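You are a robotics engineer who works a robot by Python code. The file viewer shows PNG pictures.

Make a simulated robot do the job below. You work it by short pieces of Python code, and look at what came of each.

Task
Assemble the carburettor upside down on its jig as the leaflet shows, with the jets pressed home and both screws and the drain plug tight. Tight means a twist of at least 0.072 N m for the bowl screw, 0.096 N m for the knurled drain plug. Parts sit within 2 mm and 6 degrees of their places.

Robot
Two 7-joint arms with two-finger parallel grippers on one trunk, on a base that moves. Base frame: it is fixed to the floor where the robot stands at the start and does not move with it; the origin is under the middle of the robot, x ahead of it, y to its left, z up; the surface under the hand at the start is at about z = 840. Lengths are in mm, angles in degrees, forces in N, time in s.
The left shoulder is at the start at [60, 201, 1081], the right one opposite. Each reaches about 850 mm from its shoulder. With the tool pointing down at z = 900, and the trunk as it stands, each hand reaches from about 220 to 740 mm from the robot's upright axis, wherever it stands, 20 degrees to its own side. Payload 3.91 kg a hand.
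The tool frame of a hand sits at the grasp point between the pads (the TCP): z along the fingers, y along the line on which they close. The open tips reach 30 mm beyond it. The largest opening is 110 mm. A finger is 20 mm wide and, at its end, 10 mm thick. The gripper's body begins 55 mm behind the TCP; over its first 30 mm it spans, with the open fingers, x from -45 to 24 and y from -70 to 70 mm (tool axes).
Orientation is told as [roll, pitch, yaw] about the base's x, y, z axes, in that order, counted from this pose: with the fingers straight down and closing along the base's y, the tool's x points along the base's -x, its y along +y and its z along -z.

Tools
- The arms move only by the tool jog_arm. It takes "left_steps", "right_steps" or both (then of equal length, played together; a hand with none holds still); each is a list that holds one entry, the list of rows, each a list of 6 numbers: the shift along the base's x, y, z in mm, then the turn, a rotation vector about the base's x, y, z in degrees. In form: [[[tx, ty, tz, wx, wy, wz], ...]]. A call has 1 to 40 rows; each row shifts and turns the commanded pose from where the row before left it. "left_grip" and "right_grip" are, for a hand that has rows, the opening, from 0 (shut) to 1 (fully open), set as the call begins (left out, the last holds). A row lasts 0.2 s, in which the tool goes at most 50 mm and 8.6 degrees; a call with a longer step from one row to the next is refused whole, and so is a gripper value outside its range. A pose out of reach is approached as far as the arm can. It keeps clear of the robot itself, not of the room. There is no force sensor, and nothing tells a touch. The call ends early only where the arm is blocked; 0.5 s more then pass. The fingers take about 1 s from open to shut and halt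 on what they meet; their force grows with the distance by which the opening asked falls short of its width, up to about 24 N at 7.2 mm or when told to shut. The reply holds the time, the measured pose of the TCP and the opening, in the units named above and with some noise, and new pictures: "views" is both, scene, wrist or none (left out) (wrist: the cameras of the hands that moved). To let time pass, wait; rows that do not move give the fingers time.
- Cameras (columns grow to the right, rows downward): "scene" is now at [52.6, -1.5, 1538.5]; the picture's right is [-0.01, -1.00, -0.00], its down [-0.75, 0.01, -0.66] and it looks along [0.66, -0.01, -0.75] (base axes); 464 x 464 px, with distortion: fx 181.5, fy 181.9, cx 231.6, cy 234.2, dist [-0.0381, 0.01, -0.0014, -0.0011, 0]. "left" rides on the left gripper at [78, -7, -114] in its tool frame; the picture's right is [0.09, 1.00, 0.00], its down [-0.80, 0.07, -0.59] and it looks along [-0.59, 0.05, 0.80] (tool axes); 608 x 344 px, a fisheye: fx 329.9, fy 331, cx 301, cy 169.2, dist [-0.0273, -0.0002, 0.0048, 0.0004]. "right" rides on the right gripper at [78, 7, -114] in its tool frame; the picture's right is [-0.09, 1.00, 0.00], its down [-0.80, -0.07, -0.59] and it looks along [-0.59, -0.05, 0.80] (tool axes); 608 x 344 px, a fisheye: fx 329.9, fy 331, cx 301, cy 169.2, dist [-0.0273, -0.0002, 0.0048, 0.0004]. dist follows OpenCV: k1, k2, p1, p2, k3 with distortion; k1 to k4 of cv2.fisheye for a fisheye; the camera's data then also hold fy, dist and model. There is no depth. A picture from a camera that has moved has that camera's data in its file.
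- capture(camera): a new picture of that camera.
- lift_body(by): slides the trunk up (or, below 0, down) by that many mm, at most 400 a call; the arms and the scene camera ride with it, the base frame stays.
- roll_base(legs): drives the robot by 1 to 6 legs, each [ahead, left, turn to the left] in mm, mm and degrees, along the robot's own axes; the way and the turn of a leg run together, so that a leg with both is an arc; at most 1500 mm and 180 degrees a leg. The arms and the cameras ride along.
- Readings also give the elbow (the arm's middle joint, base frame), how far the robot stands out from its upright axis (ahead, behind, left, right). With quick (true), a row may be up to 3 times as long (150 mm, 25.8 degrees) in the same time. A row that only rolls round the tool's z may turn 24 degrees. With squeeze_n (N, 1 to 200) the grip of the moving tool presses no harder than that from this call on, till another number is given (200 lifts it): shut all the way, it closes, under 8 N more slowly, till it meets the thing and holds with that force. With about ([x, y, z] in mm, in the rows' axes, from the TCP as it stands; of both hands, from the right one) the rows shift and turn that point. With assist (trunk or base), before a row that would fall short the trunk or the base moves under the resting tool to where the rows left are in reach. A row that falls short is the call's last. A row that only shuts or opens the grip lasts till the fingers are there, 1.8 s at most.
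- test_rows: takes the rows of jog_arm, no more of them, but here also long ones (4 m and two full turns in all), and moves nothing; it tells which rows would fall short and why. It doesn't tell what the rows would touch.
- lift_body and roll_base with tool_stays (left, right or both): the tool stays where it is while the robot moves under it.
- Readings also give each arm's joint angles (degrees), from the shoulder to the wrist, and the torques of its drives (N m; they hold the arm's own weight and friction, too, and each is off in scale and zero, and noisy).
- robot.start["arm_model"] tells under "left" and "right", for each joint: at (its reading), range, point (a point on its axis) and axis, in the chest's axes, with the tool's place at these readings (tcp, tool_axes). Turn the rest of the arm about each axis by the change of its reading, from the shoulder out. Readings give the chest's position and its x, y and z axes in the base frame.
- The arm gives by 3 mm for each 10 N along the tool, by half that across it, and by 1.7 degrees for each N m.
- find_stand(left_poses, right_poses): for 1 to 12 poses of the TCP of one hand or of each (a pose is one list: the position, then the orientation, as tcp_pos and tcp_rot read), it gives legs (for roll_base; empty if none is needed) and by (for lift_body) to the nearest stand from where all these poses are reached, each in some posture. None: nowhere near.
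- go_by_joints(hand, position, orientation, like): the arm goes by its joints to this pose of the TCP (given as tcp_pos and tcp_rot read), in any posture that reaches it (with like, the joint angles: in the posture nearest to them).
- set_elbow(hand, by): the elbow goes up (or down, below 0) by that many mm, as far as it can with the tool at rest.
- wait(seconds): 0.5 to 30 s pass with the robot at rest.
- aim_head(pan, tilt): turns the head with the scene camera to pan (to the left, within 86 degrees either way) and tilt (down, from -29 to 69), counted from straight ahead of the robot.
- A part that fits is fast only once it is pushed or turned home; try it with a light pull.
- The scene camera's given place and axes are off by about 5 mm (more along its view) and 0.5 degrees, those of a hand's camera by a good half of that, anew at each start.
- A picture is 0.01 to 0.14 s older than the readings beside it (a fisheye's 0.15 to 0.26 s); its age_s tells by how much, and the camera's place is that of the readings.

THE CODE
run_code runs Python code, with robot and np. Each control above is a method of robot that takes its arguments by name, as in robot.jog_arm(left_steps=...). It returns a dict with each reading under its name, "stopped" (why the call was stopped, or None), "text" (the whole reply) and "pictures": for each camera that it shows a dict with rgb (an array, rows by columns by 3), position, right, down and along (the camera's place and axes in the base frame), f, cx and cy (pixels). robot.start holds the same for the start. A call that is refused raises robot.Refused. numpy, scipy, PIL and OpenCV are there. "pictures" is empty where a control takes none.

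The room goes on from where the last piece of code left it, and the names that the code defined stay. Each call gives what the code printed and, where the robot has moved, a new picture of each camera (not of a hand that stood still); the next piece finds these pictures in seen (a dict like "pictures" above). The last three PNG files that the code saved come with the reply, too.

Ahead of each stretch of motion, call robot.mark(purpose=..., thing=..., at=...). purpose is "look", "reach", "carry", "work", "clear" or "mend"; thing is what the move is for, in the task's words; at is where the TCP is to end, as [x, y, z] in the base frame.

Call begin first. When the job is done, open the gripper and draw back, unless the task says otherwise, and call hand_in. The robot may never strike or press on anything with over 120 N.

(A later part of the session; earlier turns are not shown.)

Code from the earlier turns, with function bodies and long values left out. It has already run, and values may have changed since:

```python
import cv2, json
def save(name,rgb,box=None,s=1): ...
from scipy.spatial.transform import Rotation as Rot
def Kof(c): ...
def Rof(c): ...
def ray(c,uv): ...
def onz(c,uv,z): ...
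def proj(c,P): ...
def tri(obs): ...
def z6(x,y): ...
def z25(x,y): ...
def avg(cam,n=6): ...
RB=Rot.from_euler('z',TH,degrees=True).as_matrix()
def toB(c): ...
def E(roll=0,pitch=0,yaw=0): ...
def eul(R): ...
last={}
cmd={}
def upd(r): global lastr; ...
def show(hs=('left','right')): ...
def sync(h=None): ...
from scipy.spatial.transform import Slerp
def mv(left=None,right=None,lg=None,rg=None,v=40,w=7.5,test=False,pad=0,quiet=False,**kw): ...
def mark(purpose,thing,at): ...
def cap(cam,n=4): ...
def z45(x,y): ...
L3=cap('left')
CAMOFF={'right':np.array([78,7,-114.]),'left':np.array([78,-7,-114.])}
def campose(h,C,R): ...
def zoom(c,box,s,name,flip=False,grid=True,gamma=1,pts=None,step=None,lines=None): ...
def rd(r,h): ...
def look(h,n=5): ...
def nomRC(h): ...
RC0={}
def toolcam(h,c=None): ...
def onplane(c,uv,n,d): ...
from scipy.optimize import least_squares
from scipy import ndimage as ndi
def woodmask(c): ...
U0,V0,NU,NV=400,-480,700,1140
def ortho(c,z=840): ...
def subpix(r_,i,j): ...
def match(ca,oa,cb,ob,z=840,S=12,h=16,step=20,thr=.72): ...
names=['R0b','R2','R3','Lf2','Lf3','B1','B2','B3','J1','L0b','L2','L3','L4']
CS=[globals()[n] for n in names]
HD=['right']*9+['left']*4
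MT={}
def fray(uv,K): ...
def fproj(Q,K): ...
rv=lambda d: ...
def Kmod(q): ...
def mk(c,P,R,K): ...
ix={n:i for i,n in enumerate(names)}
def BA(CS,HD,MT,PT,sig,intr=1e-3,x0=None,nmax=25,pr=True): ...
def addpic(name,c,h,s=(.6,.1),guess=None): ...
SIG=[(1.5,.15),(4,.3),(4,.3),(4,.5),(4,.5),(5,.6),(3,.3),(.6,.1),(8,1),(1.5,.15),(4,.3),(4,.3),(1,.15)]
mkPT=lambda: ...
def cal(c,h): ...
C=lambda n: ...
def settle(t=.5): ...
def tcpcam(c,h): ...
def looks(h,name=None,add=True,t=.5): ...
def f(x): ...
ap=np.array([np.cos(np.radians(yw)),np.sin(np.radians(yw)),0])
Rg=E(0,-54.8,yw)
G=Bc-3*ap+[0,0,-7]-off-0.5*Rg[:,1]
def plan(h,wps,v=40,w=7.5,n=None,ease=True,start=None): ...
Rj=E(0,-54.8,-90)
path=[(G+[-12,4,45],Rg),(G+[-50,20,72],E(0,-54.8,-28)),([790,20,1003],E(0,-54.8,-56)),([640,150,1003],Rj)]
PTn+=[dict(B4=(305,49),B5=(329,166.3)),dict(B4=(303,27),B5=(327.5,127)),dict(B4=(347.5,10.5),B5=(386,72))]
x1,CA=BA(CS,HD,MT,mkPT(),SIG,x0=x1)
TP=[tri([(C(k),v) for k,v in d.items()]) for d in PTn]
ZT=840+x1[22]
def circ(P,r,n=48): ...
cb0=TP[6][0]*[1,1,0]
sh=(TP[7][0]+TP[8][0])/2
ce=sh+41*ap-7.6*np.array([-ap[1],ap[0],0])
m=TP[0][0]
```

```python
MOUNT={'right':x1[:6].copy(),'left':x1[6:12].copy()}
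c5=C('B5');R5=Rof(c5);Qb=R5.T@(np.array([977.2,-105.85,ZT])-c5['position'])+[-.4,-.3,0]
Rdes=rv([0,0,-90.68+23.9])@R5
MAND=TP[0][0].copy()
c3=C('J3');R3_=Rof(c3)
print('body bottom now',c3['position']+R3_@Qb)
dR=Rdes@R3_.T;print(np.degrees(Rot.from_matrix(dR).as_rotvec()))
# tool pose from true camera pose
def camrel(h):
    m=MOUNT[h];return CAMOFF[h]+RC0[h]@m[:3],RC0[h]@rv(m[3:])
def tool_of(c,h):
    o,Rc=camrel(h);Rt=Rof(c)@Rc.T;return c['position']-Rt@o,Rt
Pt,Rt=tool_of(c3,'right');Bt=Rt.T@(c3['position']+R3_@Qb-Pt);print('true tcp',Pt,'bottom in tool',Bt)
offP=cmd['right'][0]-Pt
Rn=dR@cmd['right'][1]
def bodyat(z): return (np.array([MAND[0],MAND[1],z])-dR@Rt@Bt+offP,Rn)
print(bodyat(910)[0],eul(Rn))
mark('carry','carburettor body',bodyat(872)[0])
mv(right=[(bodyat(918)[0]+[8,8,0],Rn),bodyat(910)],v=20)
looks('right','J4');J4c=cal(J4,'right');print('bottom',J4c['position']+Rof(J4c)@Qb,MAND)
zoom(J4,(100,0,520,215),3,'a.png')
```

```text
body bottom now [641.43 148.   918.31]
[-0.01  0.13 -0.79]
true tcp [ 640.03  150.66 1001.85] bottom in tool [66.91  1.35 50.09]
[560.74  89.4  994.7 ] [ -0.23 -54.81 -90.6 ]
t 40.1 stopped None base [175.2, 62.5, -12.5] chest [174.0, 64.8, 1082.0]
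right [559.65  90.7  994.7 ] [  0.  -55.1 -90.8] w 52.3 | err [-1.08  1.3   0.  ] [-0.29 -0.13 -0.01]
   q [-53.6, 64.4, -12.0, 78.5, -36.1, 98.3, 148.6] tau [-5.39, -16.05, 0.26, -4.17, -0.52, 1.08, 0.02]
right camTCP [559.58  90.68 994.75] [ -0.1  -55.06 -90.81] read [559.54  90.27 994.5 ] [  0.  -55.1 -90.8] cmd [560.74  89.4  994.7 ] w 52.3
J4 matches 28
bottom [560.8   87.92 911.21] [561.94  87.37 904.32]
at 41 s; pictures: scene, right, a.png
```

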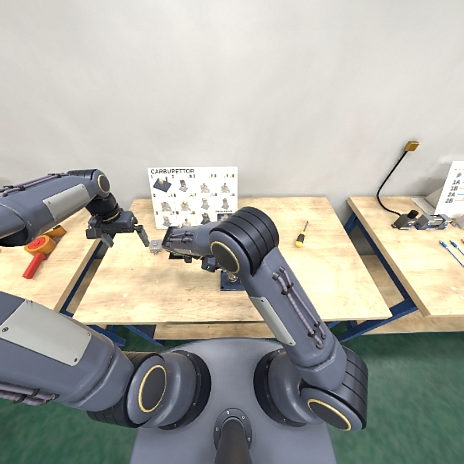

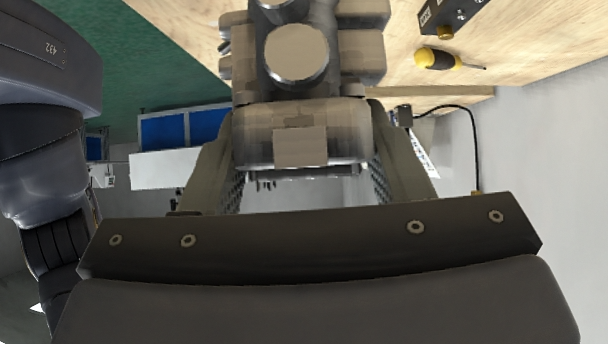

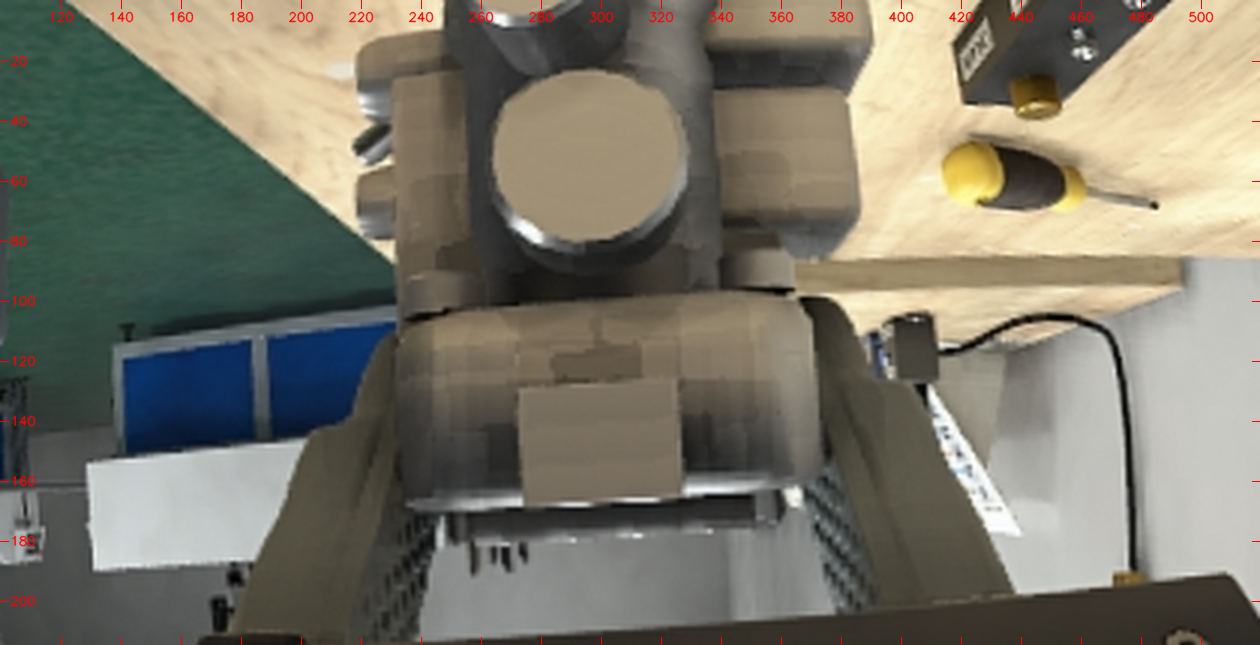

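```python
mm=MAND*[1,1,0]
zoom(C('R2'),(440,55,500,110),12,'a.png',lines=[proj(C('R2'),circ(mm+[0,0,z],22)) for z in (870,875,880)])
def shift(a,b,box,S=8):
    x0,y0,x1_,y1=box;g=lambda c:cv2.GaussianBlur(c['rgb'].astype(np.float32).mean(2),(0,0),.7)
    A=g(a)[y0:y1,x0:x1_];Bm=np.pad(g(b),S,mode='edge')[y0:y1+2*S,x0:x1_+2*S]
    r_=cv2.matchTemplate(Bm,A,cv2.TM_CCOEFF_NORMED);k,l=np.unravel_index(r_.argmax(),r_.shape)
    if k in(0,2*S) or l in(0,2*S): return np.array([l-S,k-S,-1.])
    d,_=subpix(r_,k,l);d=np.zeros(2) if d is None else d
    return np.array([l-S+d[1],k-S+d[0],r_[k,l]])
corr=np.array([.9,-.4,0])
def stepdown(z):
    P,R=bodyat(z);mv(right=[(P+corr,R)],v=4,quiet=True,pad=1)
    c=cal(cap('right',2),'right')
    print(z,'read-cmd',last['right'][0]-cmd['right'][0],eul(last['right'][1]),'bottom',c['position']+Rof(c)@Qb,'slip',shift(J4,c,(255,15,335,90)),shift(J4,c,(262,120,338,182)),lastr['right_joint torques'])
stepdown(900);stepdown(893)
```

```text
900 read-cmd [-0.9  0.9  0.6] [  0.1 -55.  -90.9] bottom [561.32  87.39 900.19] slip [ 0.01 -0.02  1.  ] [-0.   -0.01  0.99] [-5.81, -16.22, 0.26, -3.86, -0.53, 1.05, 0.03]
893 read-cmd [-1.24  2.06  0.9 ] [  0.1 -55.  -90.9] bottom [561.7   88.21 894.04] slip [ 0.02 -0.03  1.  ] [0.01 0.01 0.99] [-4.99, -15.87, 0.19, -3.58, -0.5, 1.19, 0.02]
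at 42 s; pictures: scene, right, a.png
```

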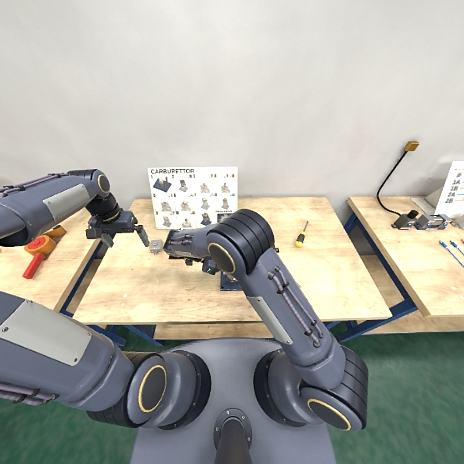

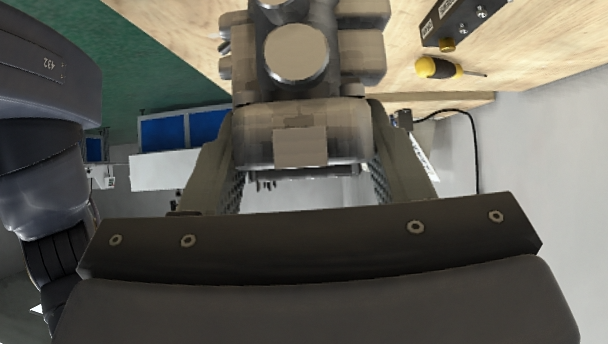

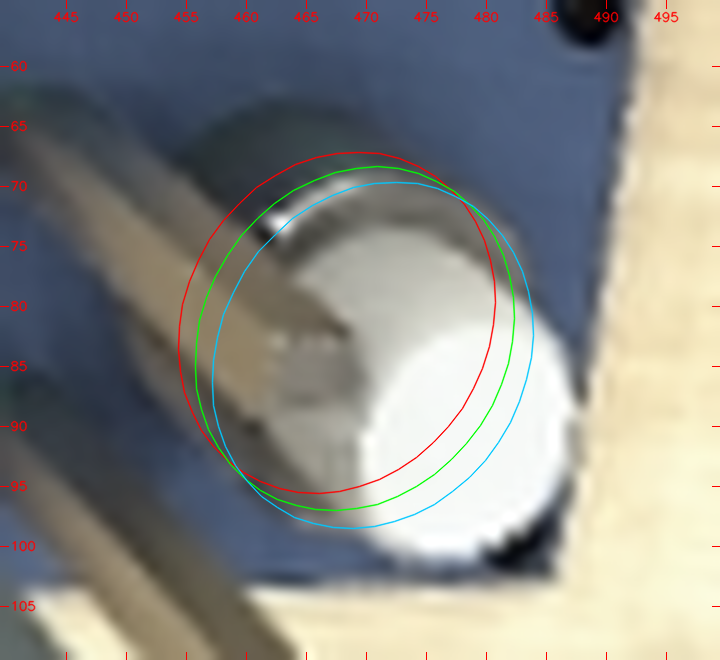

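```python
stepdown(881);stepdown(877.5);stepdown(875.5)
```

```text
881 read-cmd [-0.87  2.74  0.5 ] [ -0.  -55.  -90.9] bottom [561.83  87.39 883.33] slip [-0.14  0.03  0.99] [ 0.03 -0.    0.97] [-5.22, -16.02, 0.12, -3.71, -0.49, 1.27, 0.02]
877.5 read-cmd [0.   0.98 4.3 ] [ -0.1 -55.2 -90.8] bottom [560.79  88.07 880.95] slip [-0.15  0.02  0.99] [0.05 0.01 0.99] [-4.37, -12.96, 0.94, -3.19, 0.28, -0.02, 0.08]
875.5 read-cmd [0.31 0.94 6.2 ] [ -0.1 -55.1 -90.9] bottom [561.1   87.98 880.75] slip [-0.25  0.13  0.99] [0.25 0.08 0.98] [-4.38, -10.64, 1.86, -2.81, 0.8, -1.08, 0.07]
at 44 s; pictures: scene, right
```

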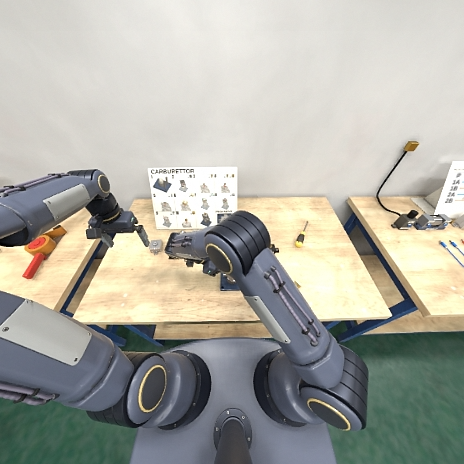

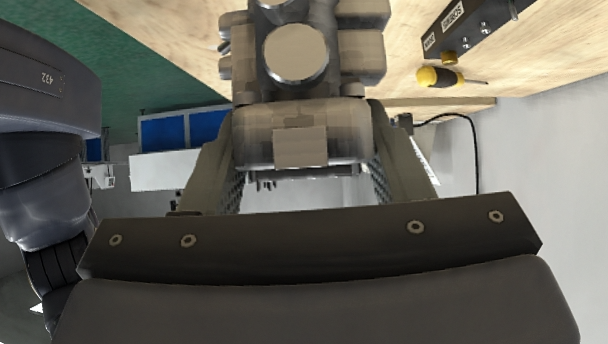

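```python
P,R=bodyat(880.5);P=P+corr
mark('clear','carburettor body',P+[0,10,70])
mv(right=[(P,R)],rg=76,pad=2,quiet=True)
looks('right','J5',add=False,t=0);print(shift(J4,J5,(255,15,335,90)),shift(J4,J5,(262,120,338,182)))
Rv=E(0,0,-.7)
path=[(P+[0,12,62],R),([575,92,1040],E(0,-25,-45)),([580,87,1025],Rv)]
mark('reach','needle jet',[720,170,900])
mv(right=path,rg=40,v=35,w=7)
looks('right','T1');zoom(T1,(220,0,400,150),6.5,'a.png')
```

```text
right camTCP [559.07  91.62 964.93] [ -0.32 -55.21 -90.68] read [561.89  89.72 964.6 ] [ -0.2 -55.1 -90.8] cmd [561.64  89.   965.2 ] w 75.8
[-0.68  0.48  0.98] [0.   0.66 0.91]
t 49.1 stopped None base [175.2, 62.5, -12.5] chest [174.8, 64.6, 1081.7]
right [ 578.9    87.37 1025.1 ] [ 0.  -0.1 -0.7] w 39.9 | err [-1.1   0.37  0.1 ] [-0.  -0.1  0. ]
   q [-21.6, 36.0, 16.2, 95.7, -28.6, 64.6, 51.5] tau [-5.65, -12.19, 3.4, -4.32, 0.06, -0.09, 0.02]
right camTCP [ 576.9    87.03 1025.56] [ 0.12 -0.28 -0.65] read [ 578.79   87.45 1025.3 ] [ 0.  -0.2 -0.7] cmd [ 580.   87. 1025.] w 39.9
T1 matches 1305
at 50 s; pictures: scene, right, a.png
```

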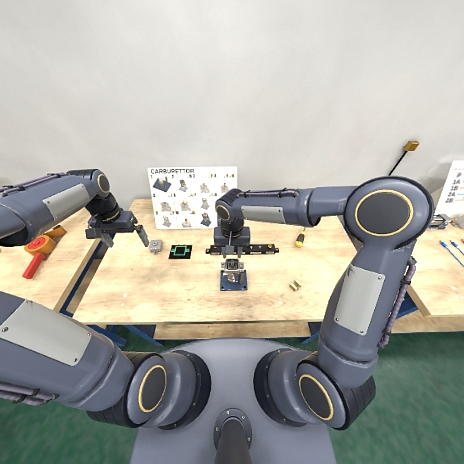

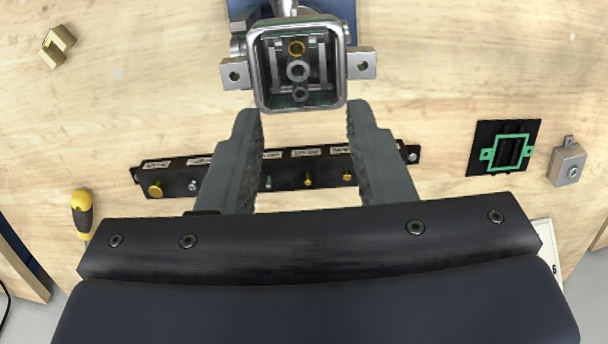

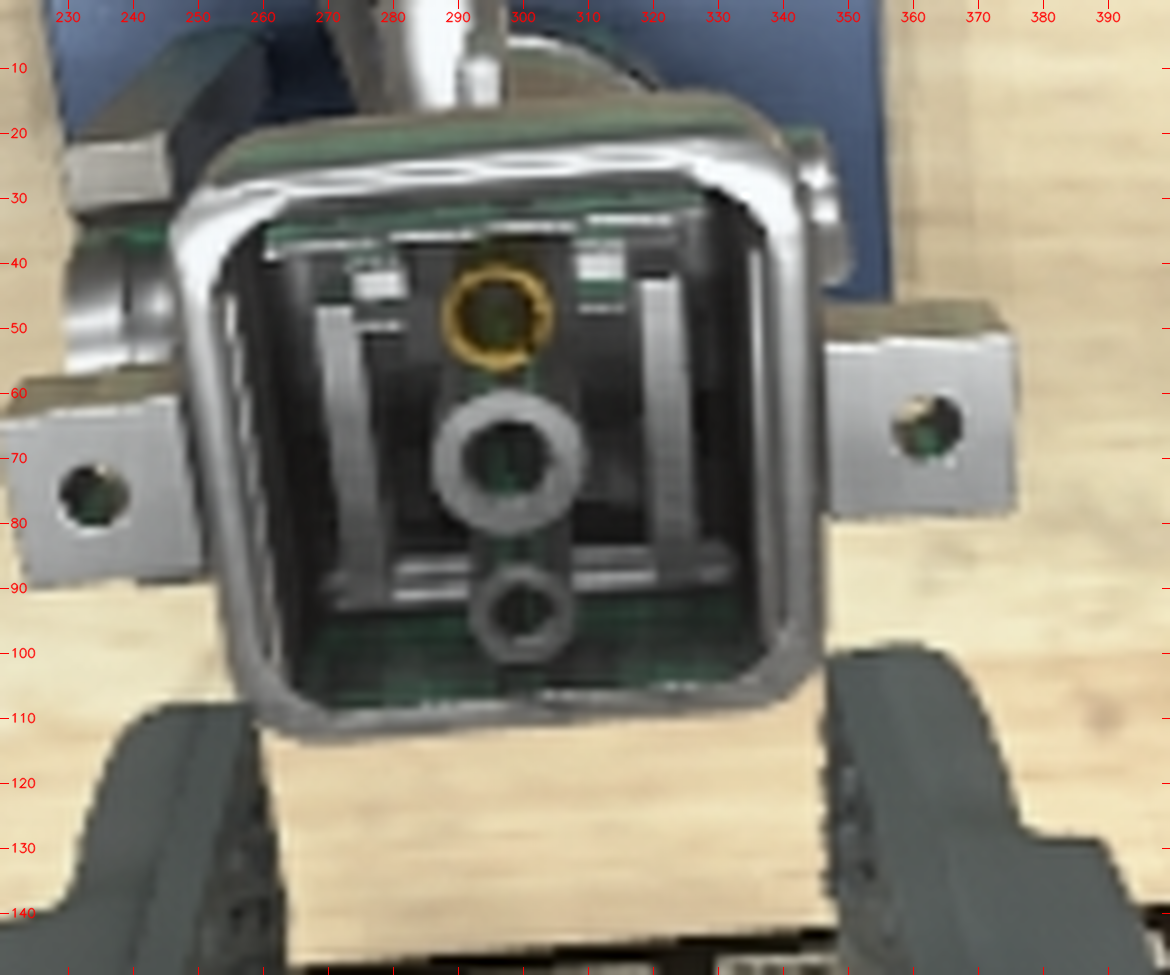

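```python
x1,CA=BA(CS,HD,MT,mkPT(),SIG,x0=x1);ZT=840+x1[22];MOUNT={'right':x1[:6].copy(),'left':x1[6:12].copy()}
print(x1[23:].reshape(-1,6)[ix['T1']])
t=C('T1')
for n_,uv,z in (('centre',(297.6,70.5),972.3),('pilot',(299.8,93.9),972.3),('seat',(296,48.3),967),('earL',(362.2,65),971),('earR',(233.9,75.8),971)): print(n_,onz(t,uv,z))
zoom(T1,(255,135,375,200),11,'a.png',gamma=.7);zoom(T1,(125,145,225,205),12,'b.png',gamma=.7);zoom(L3,(75,80,295,130),6.5,'c.png',gamma=.7)
```

```text
it 4 cost 683.3915636139646 24.70118162945516 rms 0.19104593295567734
mount R [-0.8   3.46  4.01 -0.09  0.08  0.11] [0.73 1.07 0.64 0.05 0.08 0.05]
mount L [-3.44  2.03 -1.65 -0.18 -0.01  0.2 ] [0.98 1.24 0.81 0.07 0.08 0.09]
intr [0. 0. 0. 0. 0. 0. 0. 0. 0. 0.] [0. 0. 0. 0. 0. 0. 0. 0. 0. 0.]
z 842.9369238685457 1.3154457411629634
[ 0.39  0.27 -0.61 -0.04  0.16  0.04]
centre [561.95  86.59 972.3 ]
pilot [575.57  86.36 972.3 ]
seat [551.09  86.84 967.  ]
earL [562.04 121.02 971.  ]
earR [561.16  52.13 971.  ]
at 50 s; pictures: a.png, b.png, c.png
```

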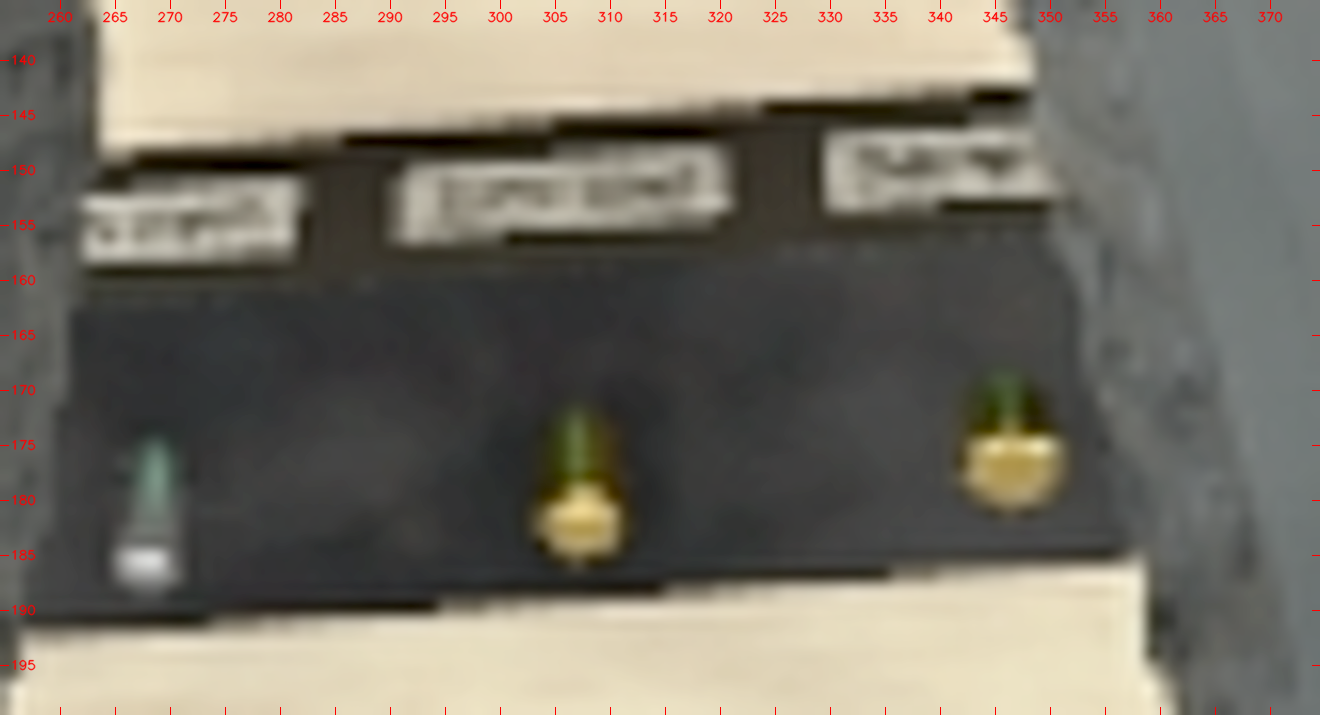

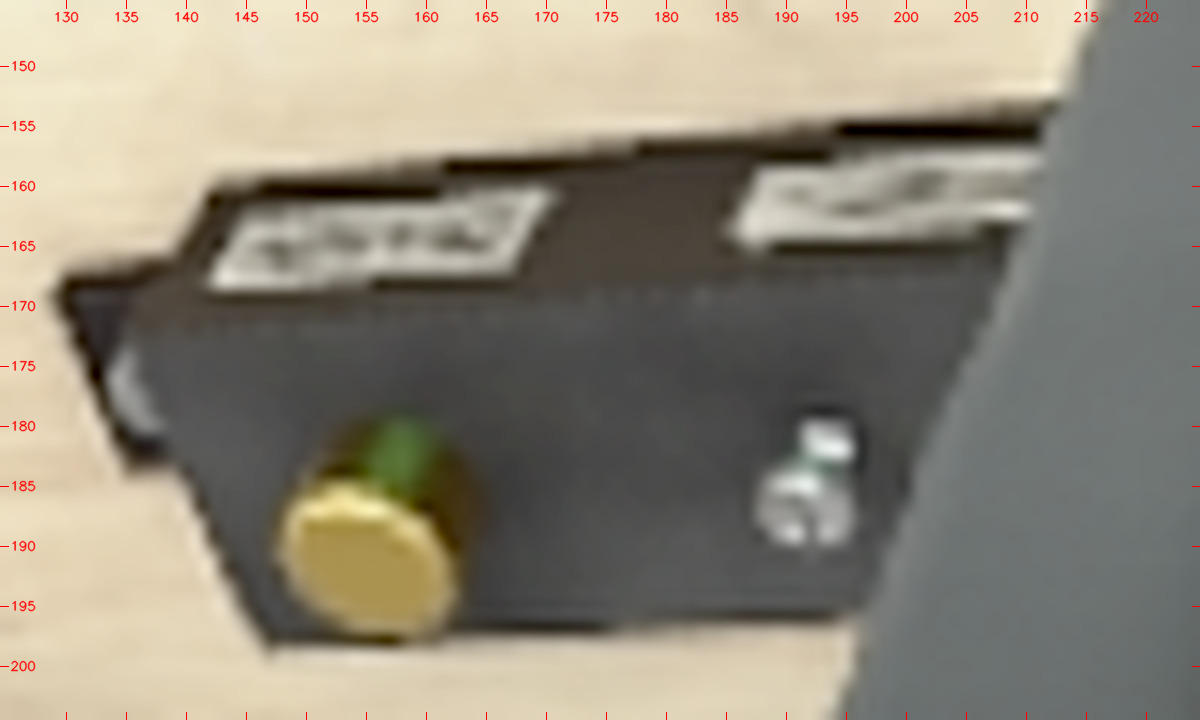

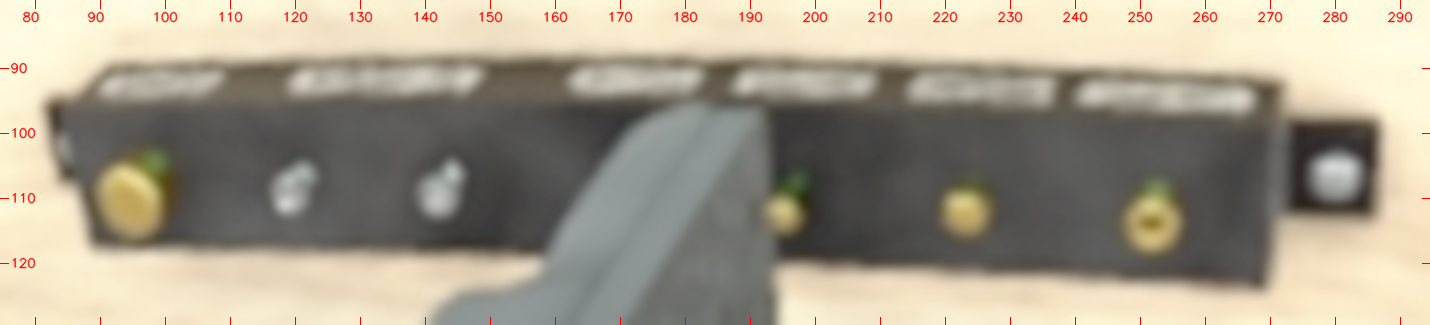

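```python
print('main',tri([(C('T1'),(346.4,177.3)),(C('L3'),(223.2,112.2)),(C('L2'),(226,151.3))]))
print('pilot',tri([(C('T1'),(307.1,182.3)),(C('L3'),(195.2,112.8)),(C('L2'),(198.7,151))]))
print('plug',tri([(C('T1'),(155,191.3)),(C('L3'),(94.5,110.5)),(C('L2'),(103.7,145.3))]))
NJ=tri([(C('L3'),(251.8,113.5)),(C('L2'),(252.2,153.2)),(C('R3'),(500.3,133.5))]);print(NJ)
mark('reach','needle jet',NJ[0]+[0,0,15])
mv(right=[([650,125,1015],Rv),([NJ[0][0]-2,NJ[0][1],NJ[0][2]+55],Rv)],rg=30)
looks('right','N1');zoom(N1,(200,30,400,170),6,'a.png',gamma=.7)
```

```text
main (array([711.56, 120.21, 876.04]), [[0.3, -0.5], [0.2, 0.3], [-0.5, 0.0]])
pilot (array([711.89,  79.91, 878.67]), [[0.1, -0.3], [-0.2, -0.0], [0.1, 0.2]])
plug (array([708.75, -88.61, 878.7 ]), [[0.3, -0.3], [0.3, -0.1], [-0.5, 0.2]])
(array([710.09, 160.07, 879.58]), [[0.1, 0.4], [-0.1, 0.0], [0.0, -0.3]])
t 51.3 stopped None base [175.2, 62.5, -12.5] chest [175.3, 64.8, 1081.3]
right [706.01 162.31 932.5 ] [-0.1 -0.1 -0.7] w 29.7 | err [-2.07  2.24 -2.08] [-0.1 -0.1 -0. ]
   q [-23.1, 65.6, 13.6, 60.8, -32.2, 68.4, 45.6] tau [-7.03, -17.69, 3.32, -3.99, 0.1, -0.04, 0.07]
right camTCP [706.17 162.15 933.31] [ 0.07 -0.16 -0.65] read [705.84 162.18 932.7 ] [ 0.  -0.1 -0.7] cmd [708.09 160.07 934.58] w 29.7
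N1 matches 284
at 52 s; pictures: scene, right, a.png
```

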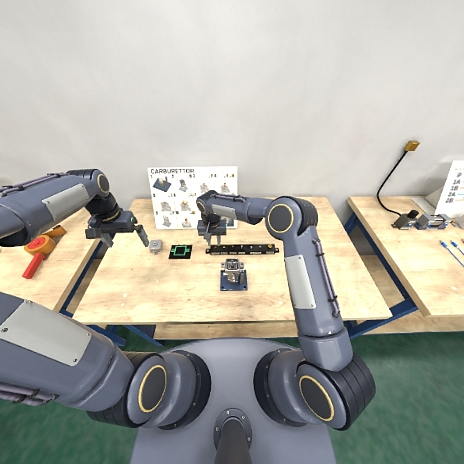

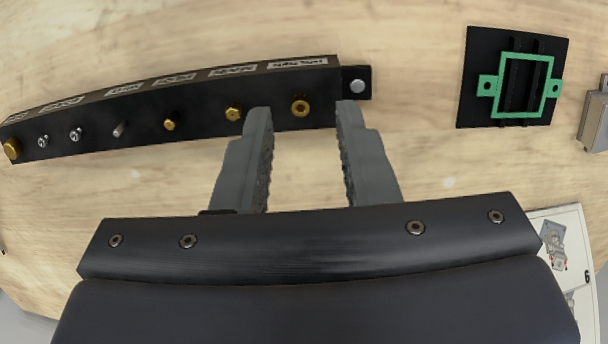

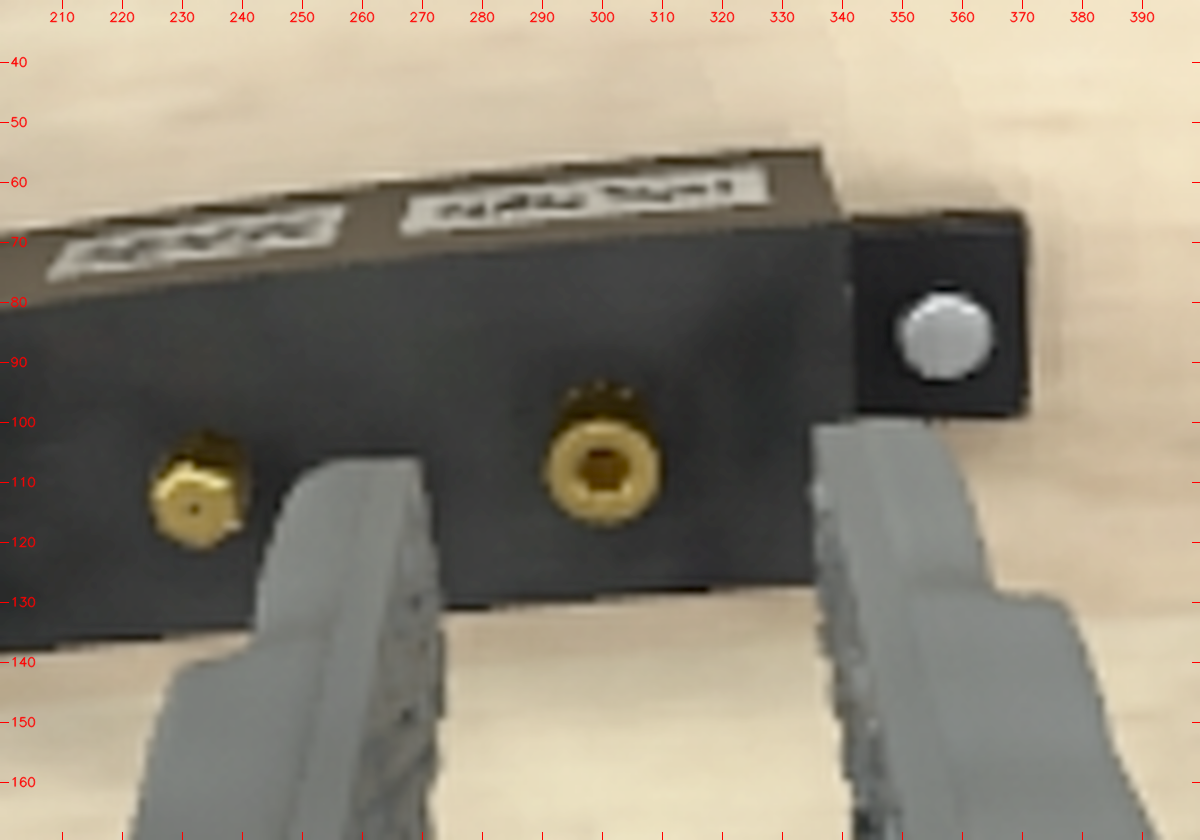

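```python
PTn+=[dict(N1=(300.2,107.8),L3=(251.8,113.5),L2=(252.2,153.2)),dict(N1=(232.1,114.5),T1=(346.4,177.3),L3=(223.2,112.2)),dict(N1=(357.2,85.7),L3=(280.2,106.7))]
x1,CA=BA(CS,HD,MT,mkPT(),SIG,x0=x1)
x2,CB=BA(CS,HD,MT,mkPT(),SIG,x0=x1,intr=1)
for CC in (CA,CB):
    for d in PTn[-3:]+PTn[:1]: print(tri([(CC[ix[k]],v) for k,v in d.items()]))
FO=[(70,(228.3,111.3),(377.8,98.3),(235,144),(377,135)),(75.3,(223,111.5),(383.1,97.7),(230,144.5),(382,133.5)),(84.9,(213.3,112),(392.5,98),(221.3,145),(391,132)),(39.9,(258,107.5),(346.8,100),None,None),(29.7,(269.7,106),(335,100.7),None,None)]
for xx in (x1,x2):
    Rc=RC0['right']@rv(xx[3:6]);K=Kmod(xx[12:17])
    def f(q):
        o=[]
        for w,*uv in FO:
            for (sx,sy),u in zip(((1,-1),(1,1),(-1,-1),(-1,1)),uv):
                if u: o+=list(fproj(((np.array([sx*q[3],sy*(w/2+q[4]),30])-q[:3])@Rc)[None],K)[0]-u)
        return o
    s=least_squares(f,[78,7,-114,10,0]);print(s.x,np.std(s.fun),CAMOFF['right']+RC0['right']@xx[:3])
```

```text
it 4 cost 816.5223095475237 28.477126151073143 rms 0.19661378174379457
mount R [-0.61  2.2   3.49 -0.08  0.01  0.14] [0.66 0.97 0.59 0.04 0.07 0.05]
mount L [-2.17  2.07 -1.03 -0.17 -0.07  0.26] [0.86 1.17 0.79 0.07 0.08 0.08]
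intr [0. 0. 0. 0. 0. 0. 0. 0. 0. 0.] [0. 0. 0. 0. 0. 0. 0. 0. 0. 0.]
z 841.2569962259844 1.1474908204646364
it 5 cost 773.1394078836239 34.49777722680281 rms 0.19131933746914984
mount R [-0.4   1.78  2.19  0.    0.4   0.17] [0.66 1.   0.63 0.06 0.09 0.05]
mount L [-2.68  1.69 -1.92 -0.26  0.32  0.32] [0.88 1.23 1.05 0.1  0.11 0.09]
intr [ 0.59  2.15 -0.59 -0.29  0.08  0.36  2.21 -0.11 -0.14 -0.01] [0.09 0.34 0.2  0.05 0.06 0.17 0.44 0.28 0.08 0.07]
z 841.510320940451 1.1521510835015225
(array([711.39, 160.17, 876.78]), [[0.0, -0.7], [0.1, 0.4], [-0.1, -0.1]])
(array([711.79, 120.01, 875.35]), [[-0.0, -0.5], [0.1, -0.2], [-0.1, 0.4]])
(array([713.46, 197.14, 846.85]), [[-0.1, -0.2], [0.0, 0.1]])
(array([561.98,  87.35, 904.67]), [[-0.1, -0.0], [0.4, -0.2], [0.0, -0.1], [-0.0, -0.1], [0.2, 0.1], [0.3, 0.4]])
(array([710.88, 160.48, 877.99]), [[0.0, -0.6], [0.1, 0.3], [-0.1, -0.1]])
(array([711.75, 120.33, 875.61]), [[-0.1, -0.3], [0.1, -0.2], [-0.1, 0.3]])
(array([713.44, 197.28, 847.45]), [[-0.1, -0.2], [0.0, 0.1]])
(array([562.29,  87.7 , 904.63]), [[-0.2, -0.0], [0.6, -0.3], [-0.0, -0.1], [0.0, -0.0], [0.3, 0.2], [0.3, 0.6]])
[  74.87    5.23 -109.79    9.59    0.68] 0.45729059455077326 [  74.23    6.06 -112.5 ]
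[  75.5     5.22 -110.54    9.6     0.68] 0.4599185923358243 [  75.31    6.36 -113.3 ]
at 52 s; pictures: none, as the robot has not moved
```

```python
def adopt(x,CC):
    global XB,CA,ZT,MOUNT,KK,MAP
    XB=x;CA=CC;ZT=840+x[22];MOUNT={'right':x[:6].copy(),'left':x[6:12].copy()};KK={'right':Kmod(x[12:17]),'left':Kmod(x[17:22])}
    acc=np.zeros((NU,NV));ws=np.zeros((NU,NV));uu,vv=np.meshgrid(np.arange(NU)+U0,np.arange(NV)+V0,indexing='ij')
    for n_,c,h in zip(names,CC,HD):
        if n_=='J1':continue
        o,m=ortho(c,ZT);m=ndi.binary_erosion(m,iterations=2)
        P=c['position'];d2=(uu-P[0])**2+(vv-P[1])**2+(P[2]-ZT)**2;res=d2/330/(P[2]-ZT)*(1 if h=='right' else 1.5)
        w=m/np.maximum(res,1.)**3;acc+=o*w;ws+=w
    MAP=((acc/(ws+1e-9)).astype(np.float32),ws>0)
def cal(c,h):
    m=MOUNT[h];R=Rof(c);return mk(c,c['position']+R@m[:3],R@rv(m[3:]),KK[h])
def mapmatch(c,S=6,h=14,step=12,thr=.7):
    A,ma=ortho(c,ZT);B,mb=MAP;X=[];UV=[]
    fa=cv2.blur(ma.astype(np.float32),(2*h+1,)*2);fb=cv2.blur(mb.astype(np.float32),(2*h+1,)*2)
    for i in range(h+S,NU-h-S,step):
        for j in range(h+S,NV-h-S,step):
            if fa[i,j]<.97 or fb[i,j]<.97: continue
            r_=cv2.matchTemplate(B[i-h-S:i+h+S+1,j-h-S:j+h+S+1],A[i-h:i+h+1,j-h:j+h+1],cv2.TM_CCOEFF_NORMED)
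            k,l=np.unravel_index(r_.argmax(),r_.shape)
            if r_[k,l]<thr or k in(0,2*S) or l in(0,2*S): continue
            d,ev=subpix(r_,k,l)
            if d is None or ev<0.012 or np.abs(d).max()>1: continue
            pa=np.array([U0+i,V0+j,ZT]);UV.append(pa);X.append(pa+[k-S+d[0],l-S+d[1],0])
    if not X: return np.zeros((0,3)),np.zeros((0,2))
    return np.array(X),proj(c,np.array(UV)).reshape(-1,2)
def loc(c0,h,marks=(),pr=True):
    c=cal(c0,h);P,R=c['position'],Rof(c);x=np.zeros(6);cc=c
    for it in range(2):
        X,UV=mapmatch(cc)
        def f(x):
            P2,R2=P+x[:3],rv(x[3:])@R;o=[x/([.8]*3+[.12]*3)]
            if len(X):
                d=fray(UV,KK[h])@R2.T;Y=P2+d*((ZT-P2[2])/d[:,2])[:,None];e=(Y-X)[:,:2].ravel()/.35;o.append(e/(1+(e/1.5)**2)**.25)
            for Xm,uv in marks: o.append((fproj(((np.array(Xm)-P2)@R2)[None],KK[h])[0]-uv)/.25)
            return np.concatenate(o)
        s=least_squares(f,x);x=s.x;cc=mk(c,P+x[:3],rv(x[3:])@R,KK[h])
    if pr: print('loc',h,len(X),'d',x,'sd',np.sqrt(np.diag(np.linalg.inv(s.jac.T@s.jac))),'rms',round(s.fun[6:].std()*.35,2) if len(s.fun)>6 else None)
    return cc
adopt(x2,CB)
CEFF={'right':np.array([75.5,5.22,-110.54])}
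def tool_of(c,h):
    Rc=RC0[h]@rv(MOUNT[h][3:]);Rt=Rof(c)@Rc.T;return c['position']-Rt@CEFF[h],Rt
def tipof(c,h):
    P,R=tool_of(c,h);return P+30*R[:,2]
n1=loc(N1,'right');print(n1['position'],C('N1')['position']);print('tip',tipof(n1,'right'),eul(tool_of(n1,'right')[1]),'cmd',cmd['right'][0])
print('rack corner',tri([(C('N1'),(341,66.5)),(C('L3'),(271.3,97.5))]),tri([(C('N1'),(336.3,54.3)),(C('L3'),(271.8,92))]))
for z in (876,877,878): print(onz(n1,(300.2,107.8),z))
Pn=onz(n1,(300.2,107.8),877.5)
zoom(N1,(280,85,320,125),20,'a.png',gamma=.5,lines=[proj(n1,circ(Pn,5.5)),proj(n1,circ(Pn-[0,0,12],5.5)),proj(n1,circ(Pn,2.2))])
zoom(N1,(100,85,250,150),9,'b.png',gamma=.5)
```

```text
loc right 187 d [-1.59 -0.24 -0.26 -0.03 -0.07 -0.08] sd [0.1  0.07 0.06 0.01 0.03 0.01] rms 0.09
[ 629.02  168.99 1046.14] [ 628.92  168.98 1046.13]
tip [705.02 162.89 905.9 ] [ 0.03 -0.23 -0.73] cmd [708.09 160.07 934.58]
rack corner (array([693.35, 185.53, 862.69]), [[-0.9, -1.2], [0.3, 0.5]]) (array([690.72, 184.77, 848.46]), [[-0.2, -0.2], [0.1, 0.1]])
[712.24 160.35 876.  ]
[711.75 160.4  877.  ]
[711.26 160.45 878.  ]
at 52 s; pictures: a.png, b.png
```

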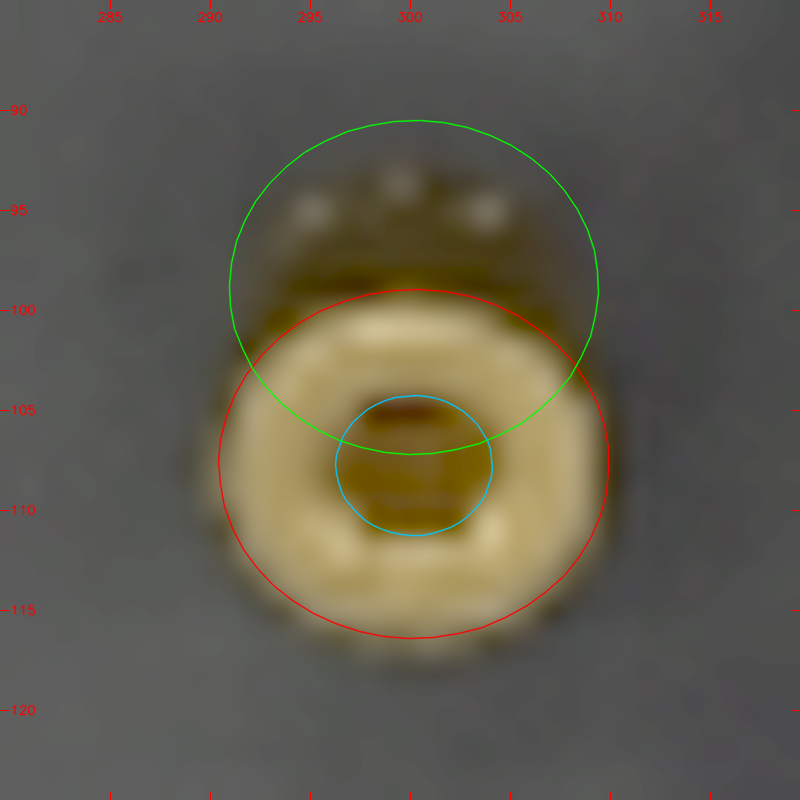

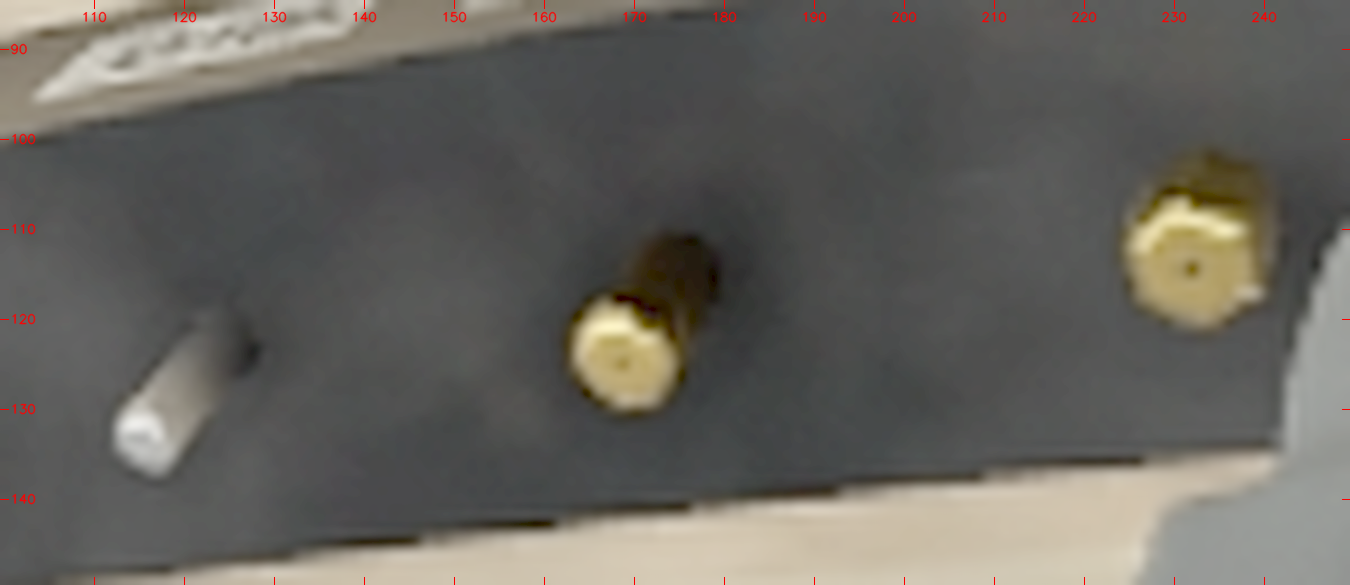

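```python
def edge(c,p0,p1,n=None,ch=None):
    # strongest gradient along segment, subpixel
    g=c['rgb'].astype(np.float32);g=g.mean(2) if ch is None else g@np.array(ch,np.float32)
    p0=np.array(p0,float);p1=np.array(p1,float);L=np.linalg.norm(p1-p0);t=np.linspace(0,1,int(L*5)+1)
    q=p0+t[:,None]*(p1-p0);v=ndi.map_coordinates(g,[q[:,1],q[:,0]],order=3)
    d=np.abs(np.gradient(ndi.gaussian_filter1d(v,2)));i=d.argmax();sl=slice(max(0,i-5),i+6);w=d[sl]**2
    return (q[sl]*w[:,None]).sum(0)/w.sum()
eT=np.array([edge(C('T1'),(x,183-(x-300)*.065),(x,195-(x-300)*.065)) for x in range(280,352,3)])
eN=np.array([edge(C('N1'),(x,123-(x-300)*.07),(x,135-(x-300)*.07)) for x in list(range(150,238,4))+list(range(278,332,4))])
for z in (864,866,868,870):
    a=onz(C('T1'),eT,z);b=onz(C('N1'),eN,z);print(z,np.polyval(np.polyfit(a[:,1],a[:,0],1),100),np.polyval(np.polyfit(b[:,1],b[:,0],1),100),np.polyfit(b[:,1],b[:,0],1)[0]*57.3)
print('pilot',tri([(C('T1'),(307.1,182.4)),(C('N1'),(168.7,124.7)),(C('L3'),(195.2,112.8))]))
print('needle',tri([(C('T1'),(267.9,186)),(C('N1'),(115.8,133.8))]))
print('main',tri([(C('T1'),(346.5,177.5)),(C('N1'),(232.1,114.5))]))
```

```text
864 733.5618143709922 732.6430656279864 0.8348679568325517
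866 731.8722702876562 731.4930494620792 0.8348679568325773
868 730.1827262043188 730.3430332961723 0.8348679568326032
870 728.4931821209816 729.1930171302654 0.8348679568325366
pilot (array([711.43,  80.55, 879.14]), [[0.3, -0.0], [0.6, 0.1], [-0.5, -0.1]])
needle (array([710.6 ,  40.68, 881.16]), [[-0.1, 0.2], [0.1, -0.3]])
main (array([711.93, 120.34, 875.93]), [[0.1, -0.1], [-0.1, 0.2]])
at 52 s; pictures: none, as the robot has not moved
```

```python
def totip(h,c,target,R=None):
    # command pose that brings the fingertip centre (as seen by localised picture c) to target
    Pt,Rt=tool_of(c,h);Pc,Rc=c['cmd']
    if R is None: R=Rt
    dR=R@Rt.T
    return (Pc+(np.array(target,float)-30*R[:,2])-Pt,dR@Rc)
def see(h,name=None,marks=(),t=.5,n=5):
    if t: settle(t)
    c=loc(look(h,n),h,marks)
    if name: globals()[name]=c
    if h in CEFF: print(h,'tip',tipof(c,h),eul(tool_of(c,h)[1]),'w',c['w'])
    return c
Rv=E(0,0,-.7)
NJ=np.array([711.95,160.4,876.6])
A=totip('right',n1,[NJ[0],NJ[1],870],Rv)
mark('reach','needle jet',A[0])
mv(right=[(A[0]+[0,0,14],A[1]),A],rg=19,v=14,quiet=True)
see('right','N2');zoom(N2,(255,85,350,165),11,'a.png',gamma=.6,lines=[proj(N2,circ(NJ,5.5))])
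```

```text
loc right 90 d [-0.36 -0.72 -0.47 -0.05 -0.05 -0.13] sd [0.24 0.14 0.12 0.03 0.08 0.02] rms 0.13
right tip [713.48 159.26 871.44] [-0.03 -0.18 -0.73] w 18.8
at 53 s; pictures: scene, right, a.png
```

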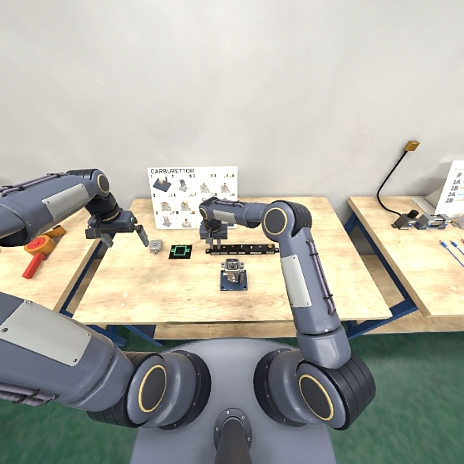

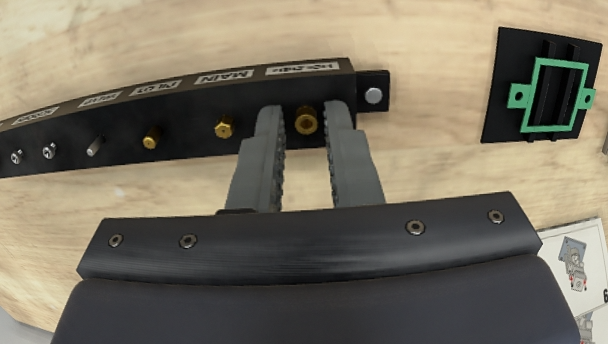

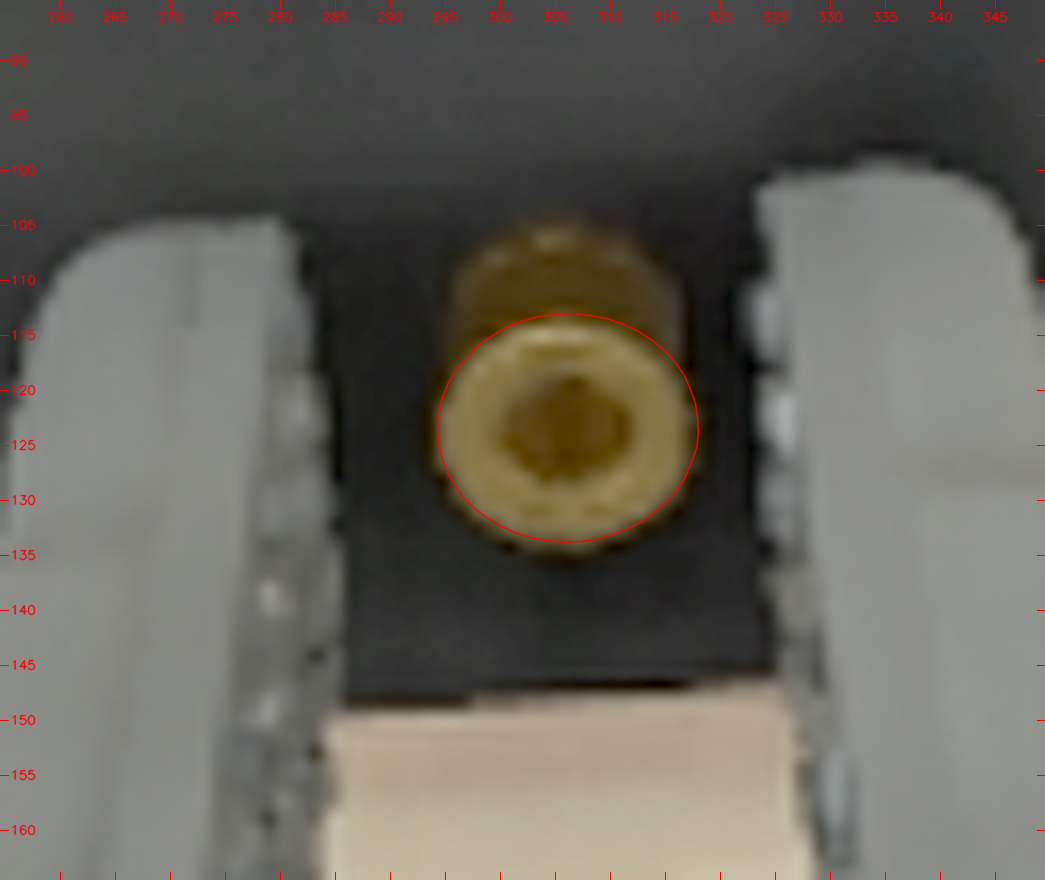

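```python
A=totip('right',N2,[NJ[0],NJ[1],870],Rv)
mark('reach','jet holder',A[0])
mv(right=[A],quiet=True)
see('right','N3')
```

```text
loc right 88 d [-1.52 -0.99  0.01 -0.03 -0.02  0.01] sd [0.25 0.14 0.12 0.03 0.08 0.02] rms 0.15
right tip [712.05 160.61 870.45] [-0.03  0.46 -0.71] w 18.8
at 54 s; pictures: scene
```

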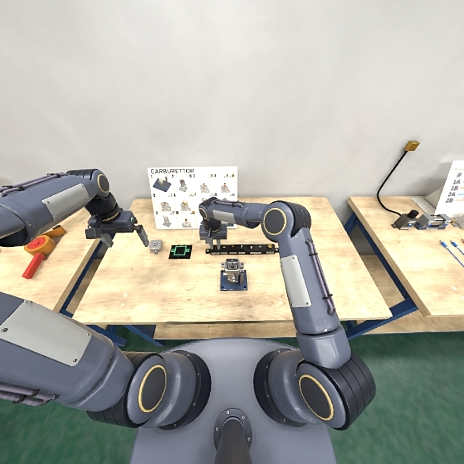

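```python
mv(right=[cmd['right']],rg=0,pad=2,quiet=True)
see('right','N4');zoom(N4,(255,85,350,165),11,'a.png',gamma=.6,lines=[proj(N4,circ(NJ,5.5))])
```

```text
loc right 88 d [-0.29 -0.71 -0.49 -0.05 -0.04 -0.1 ] sd [0.24 0.14 0.12 0.03 0.08 0.02] rms 0.13
right tip [712.03 160.47 869.67] [-0.1   0.44 -0.71] w 9.5
at 56 s; pictures: scene, right, a.png
```

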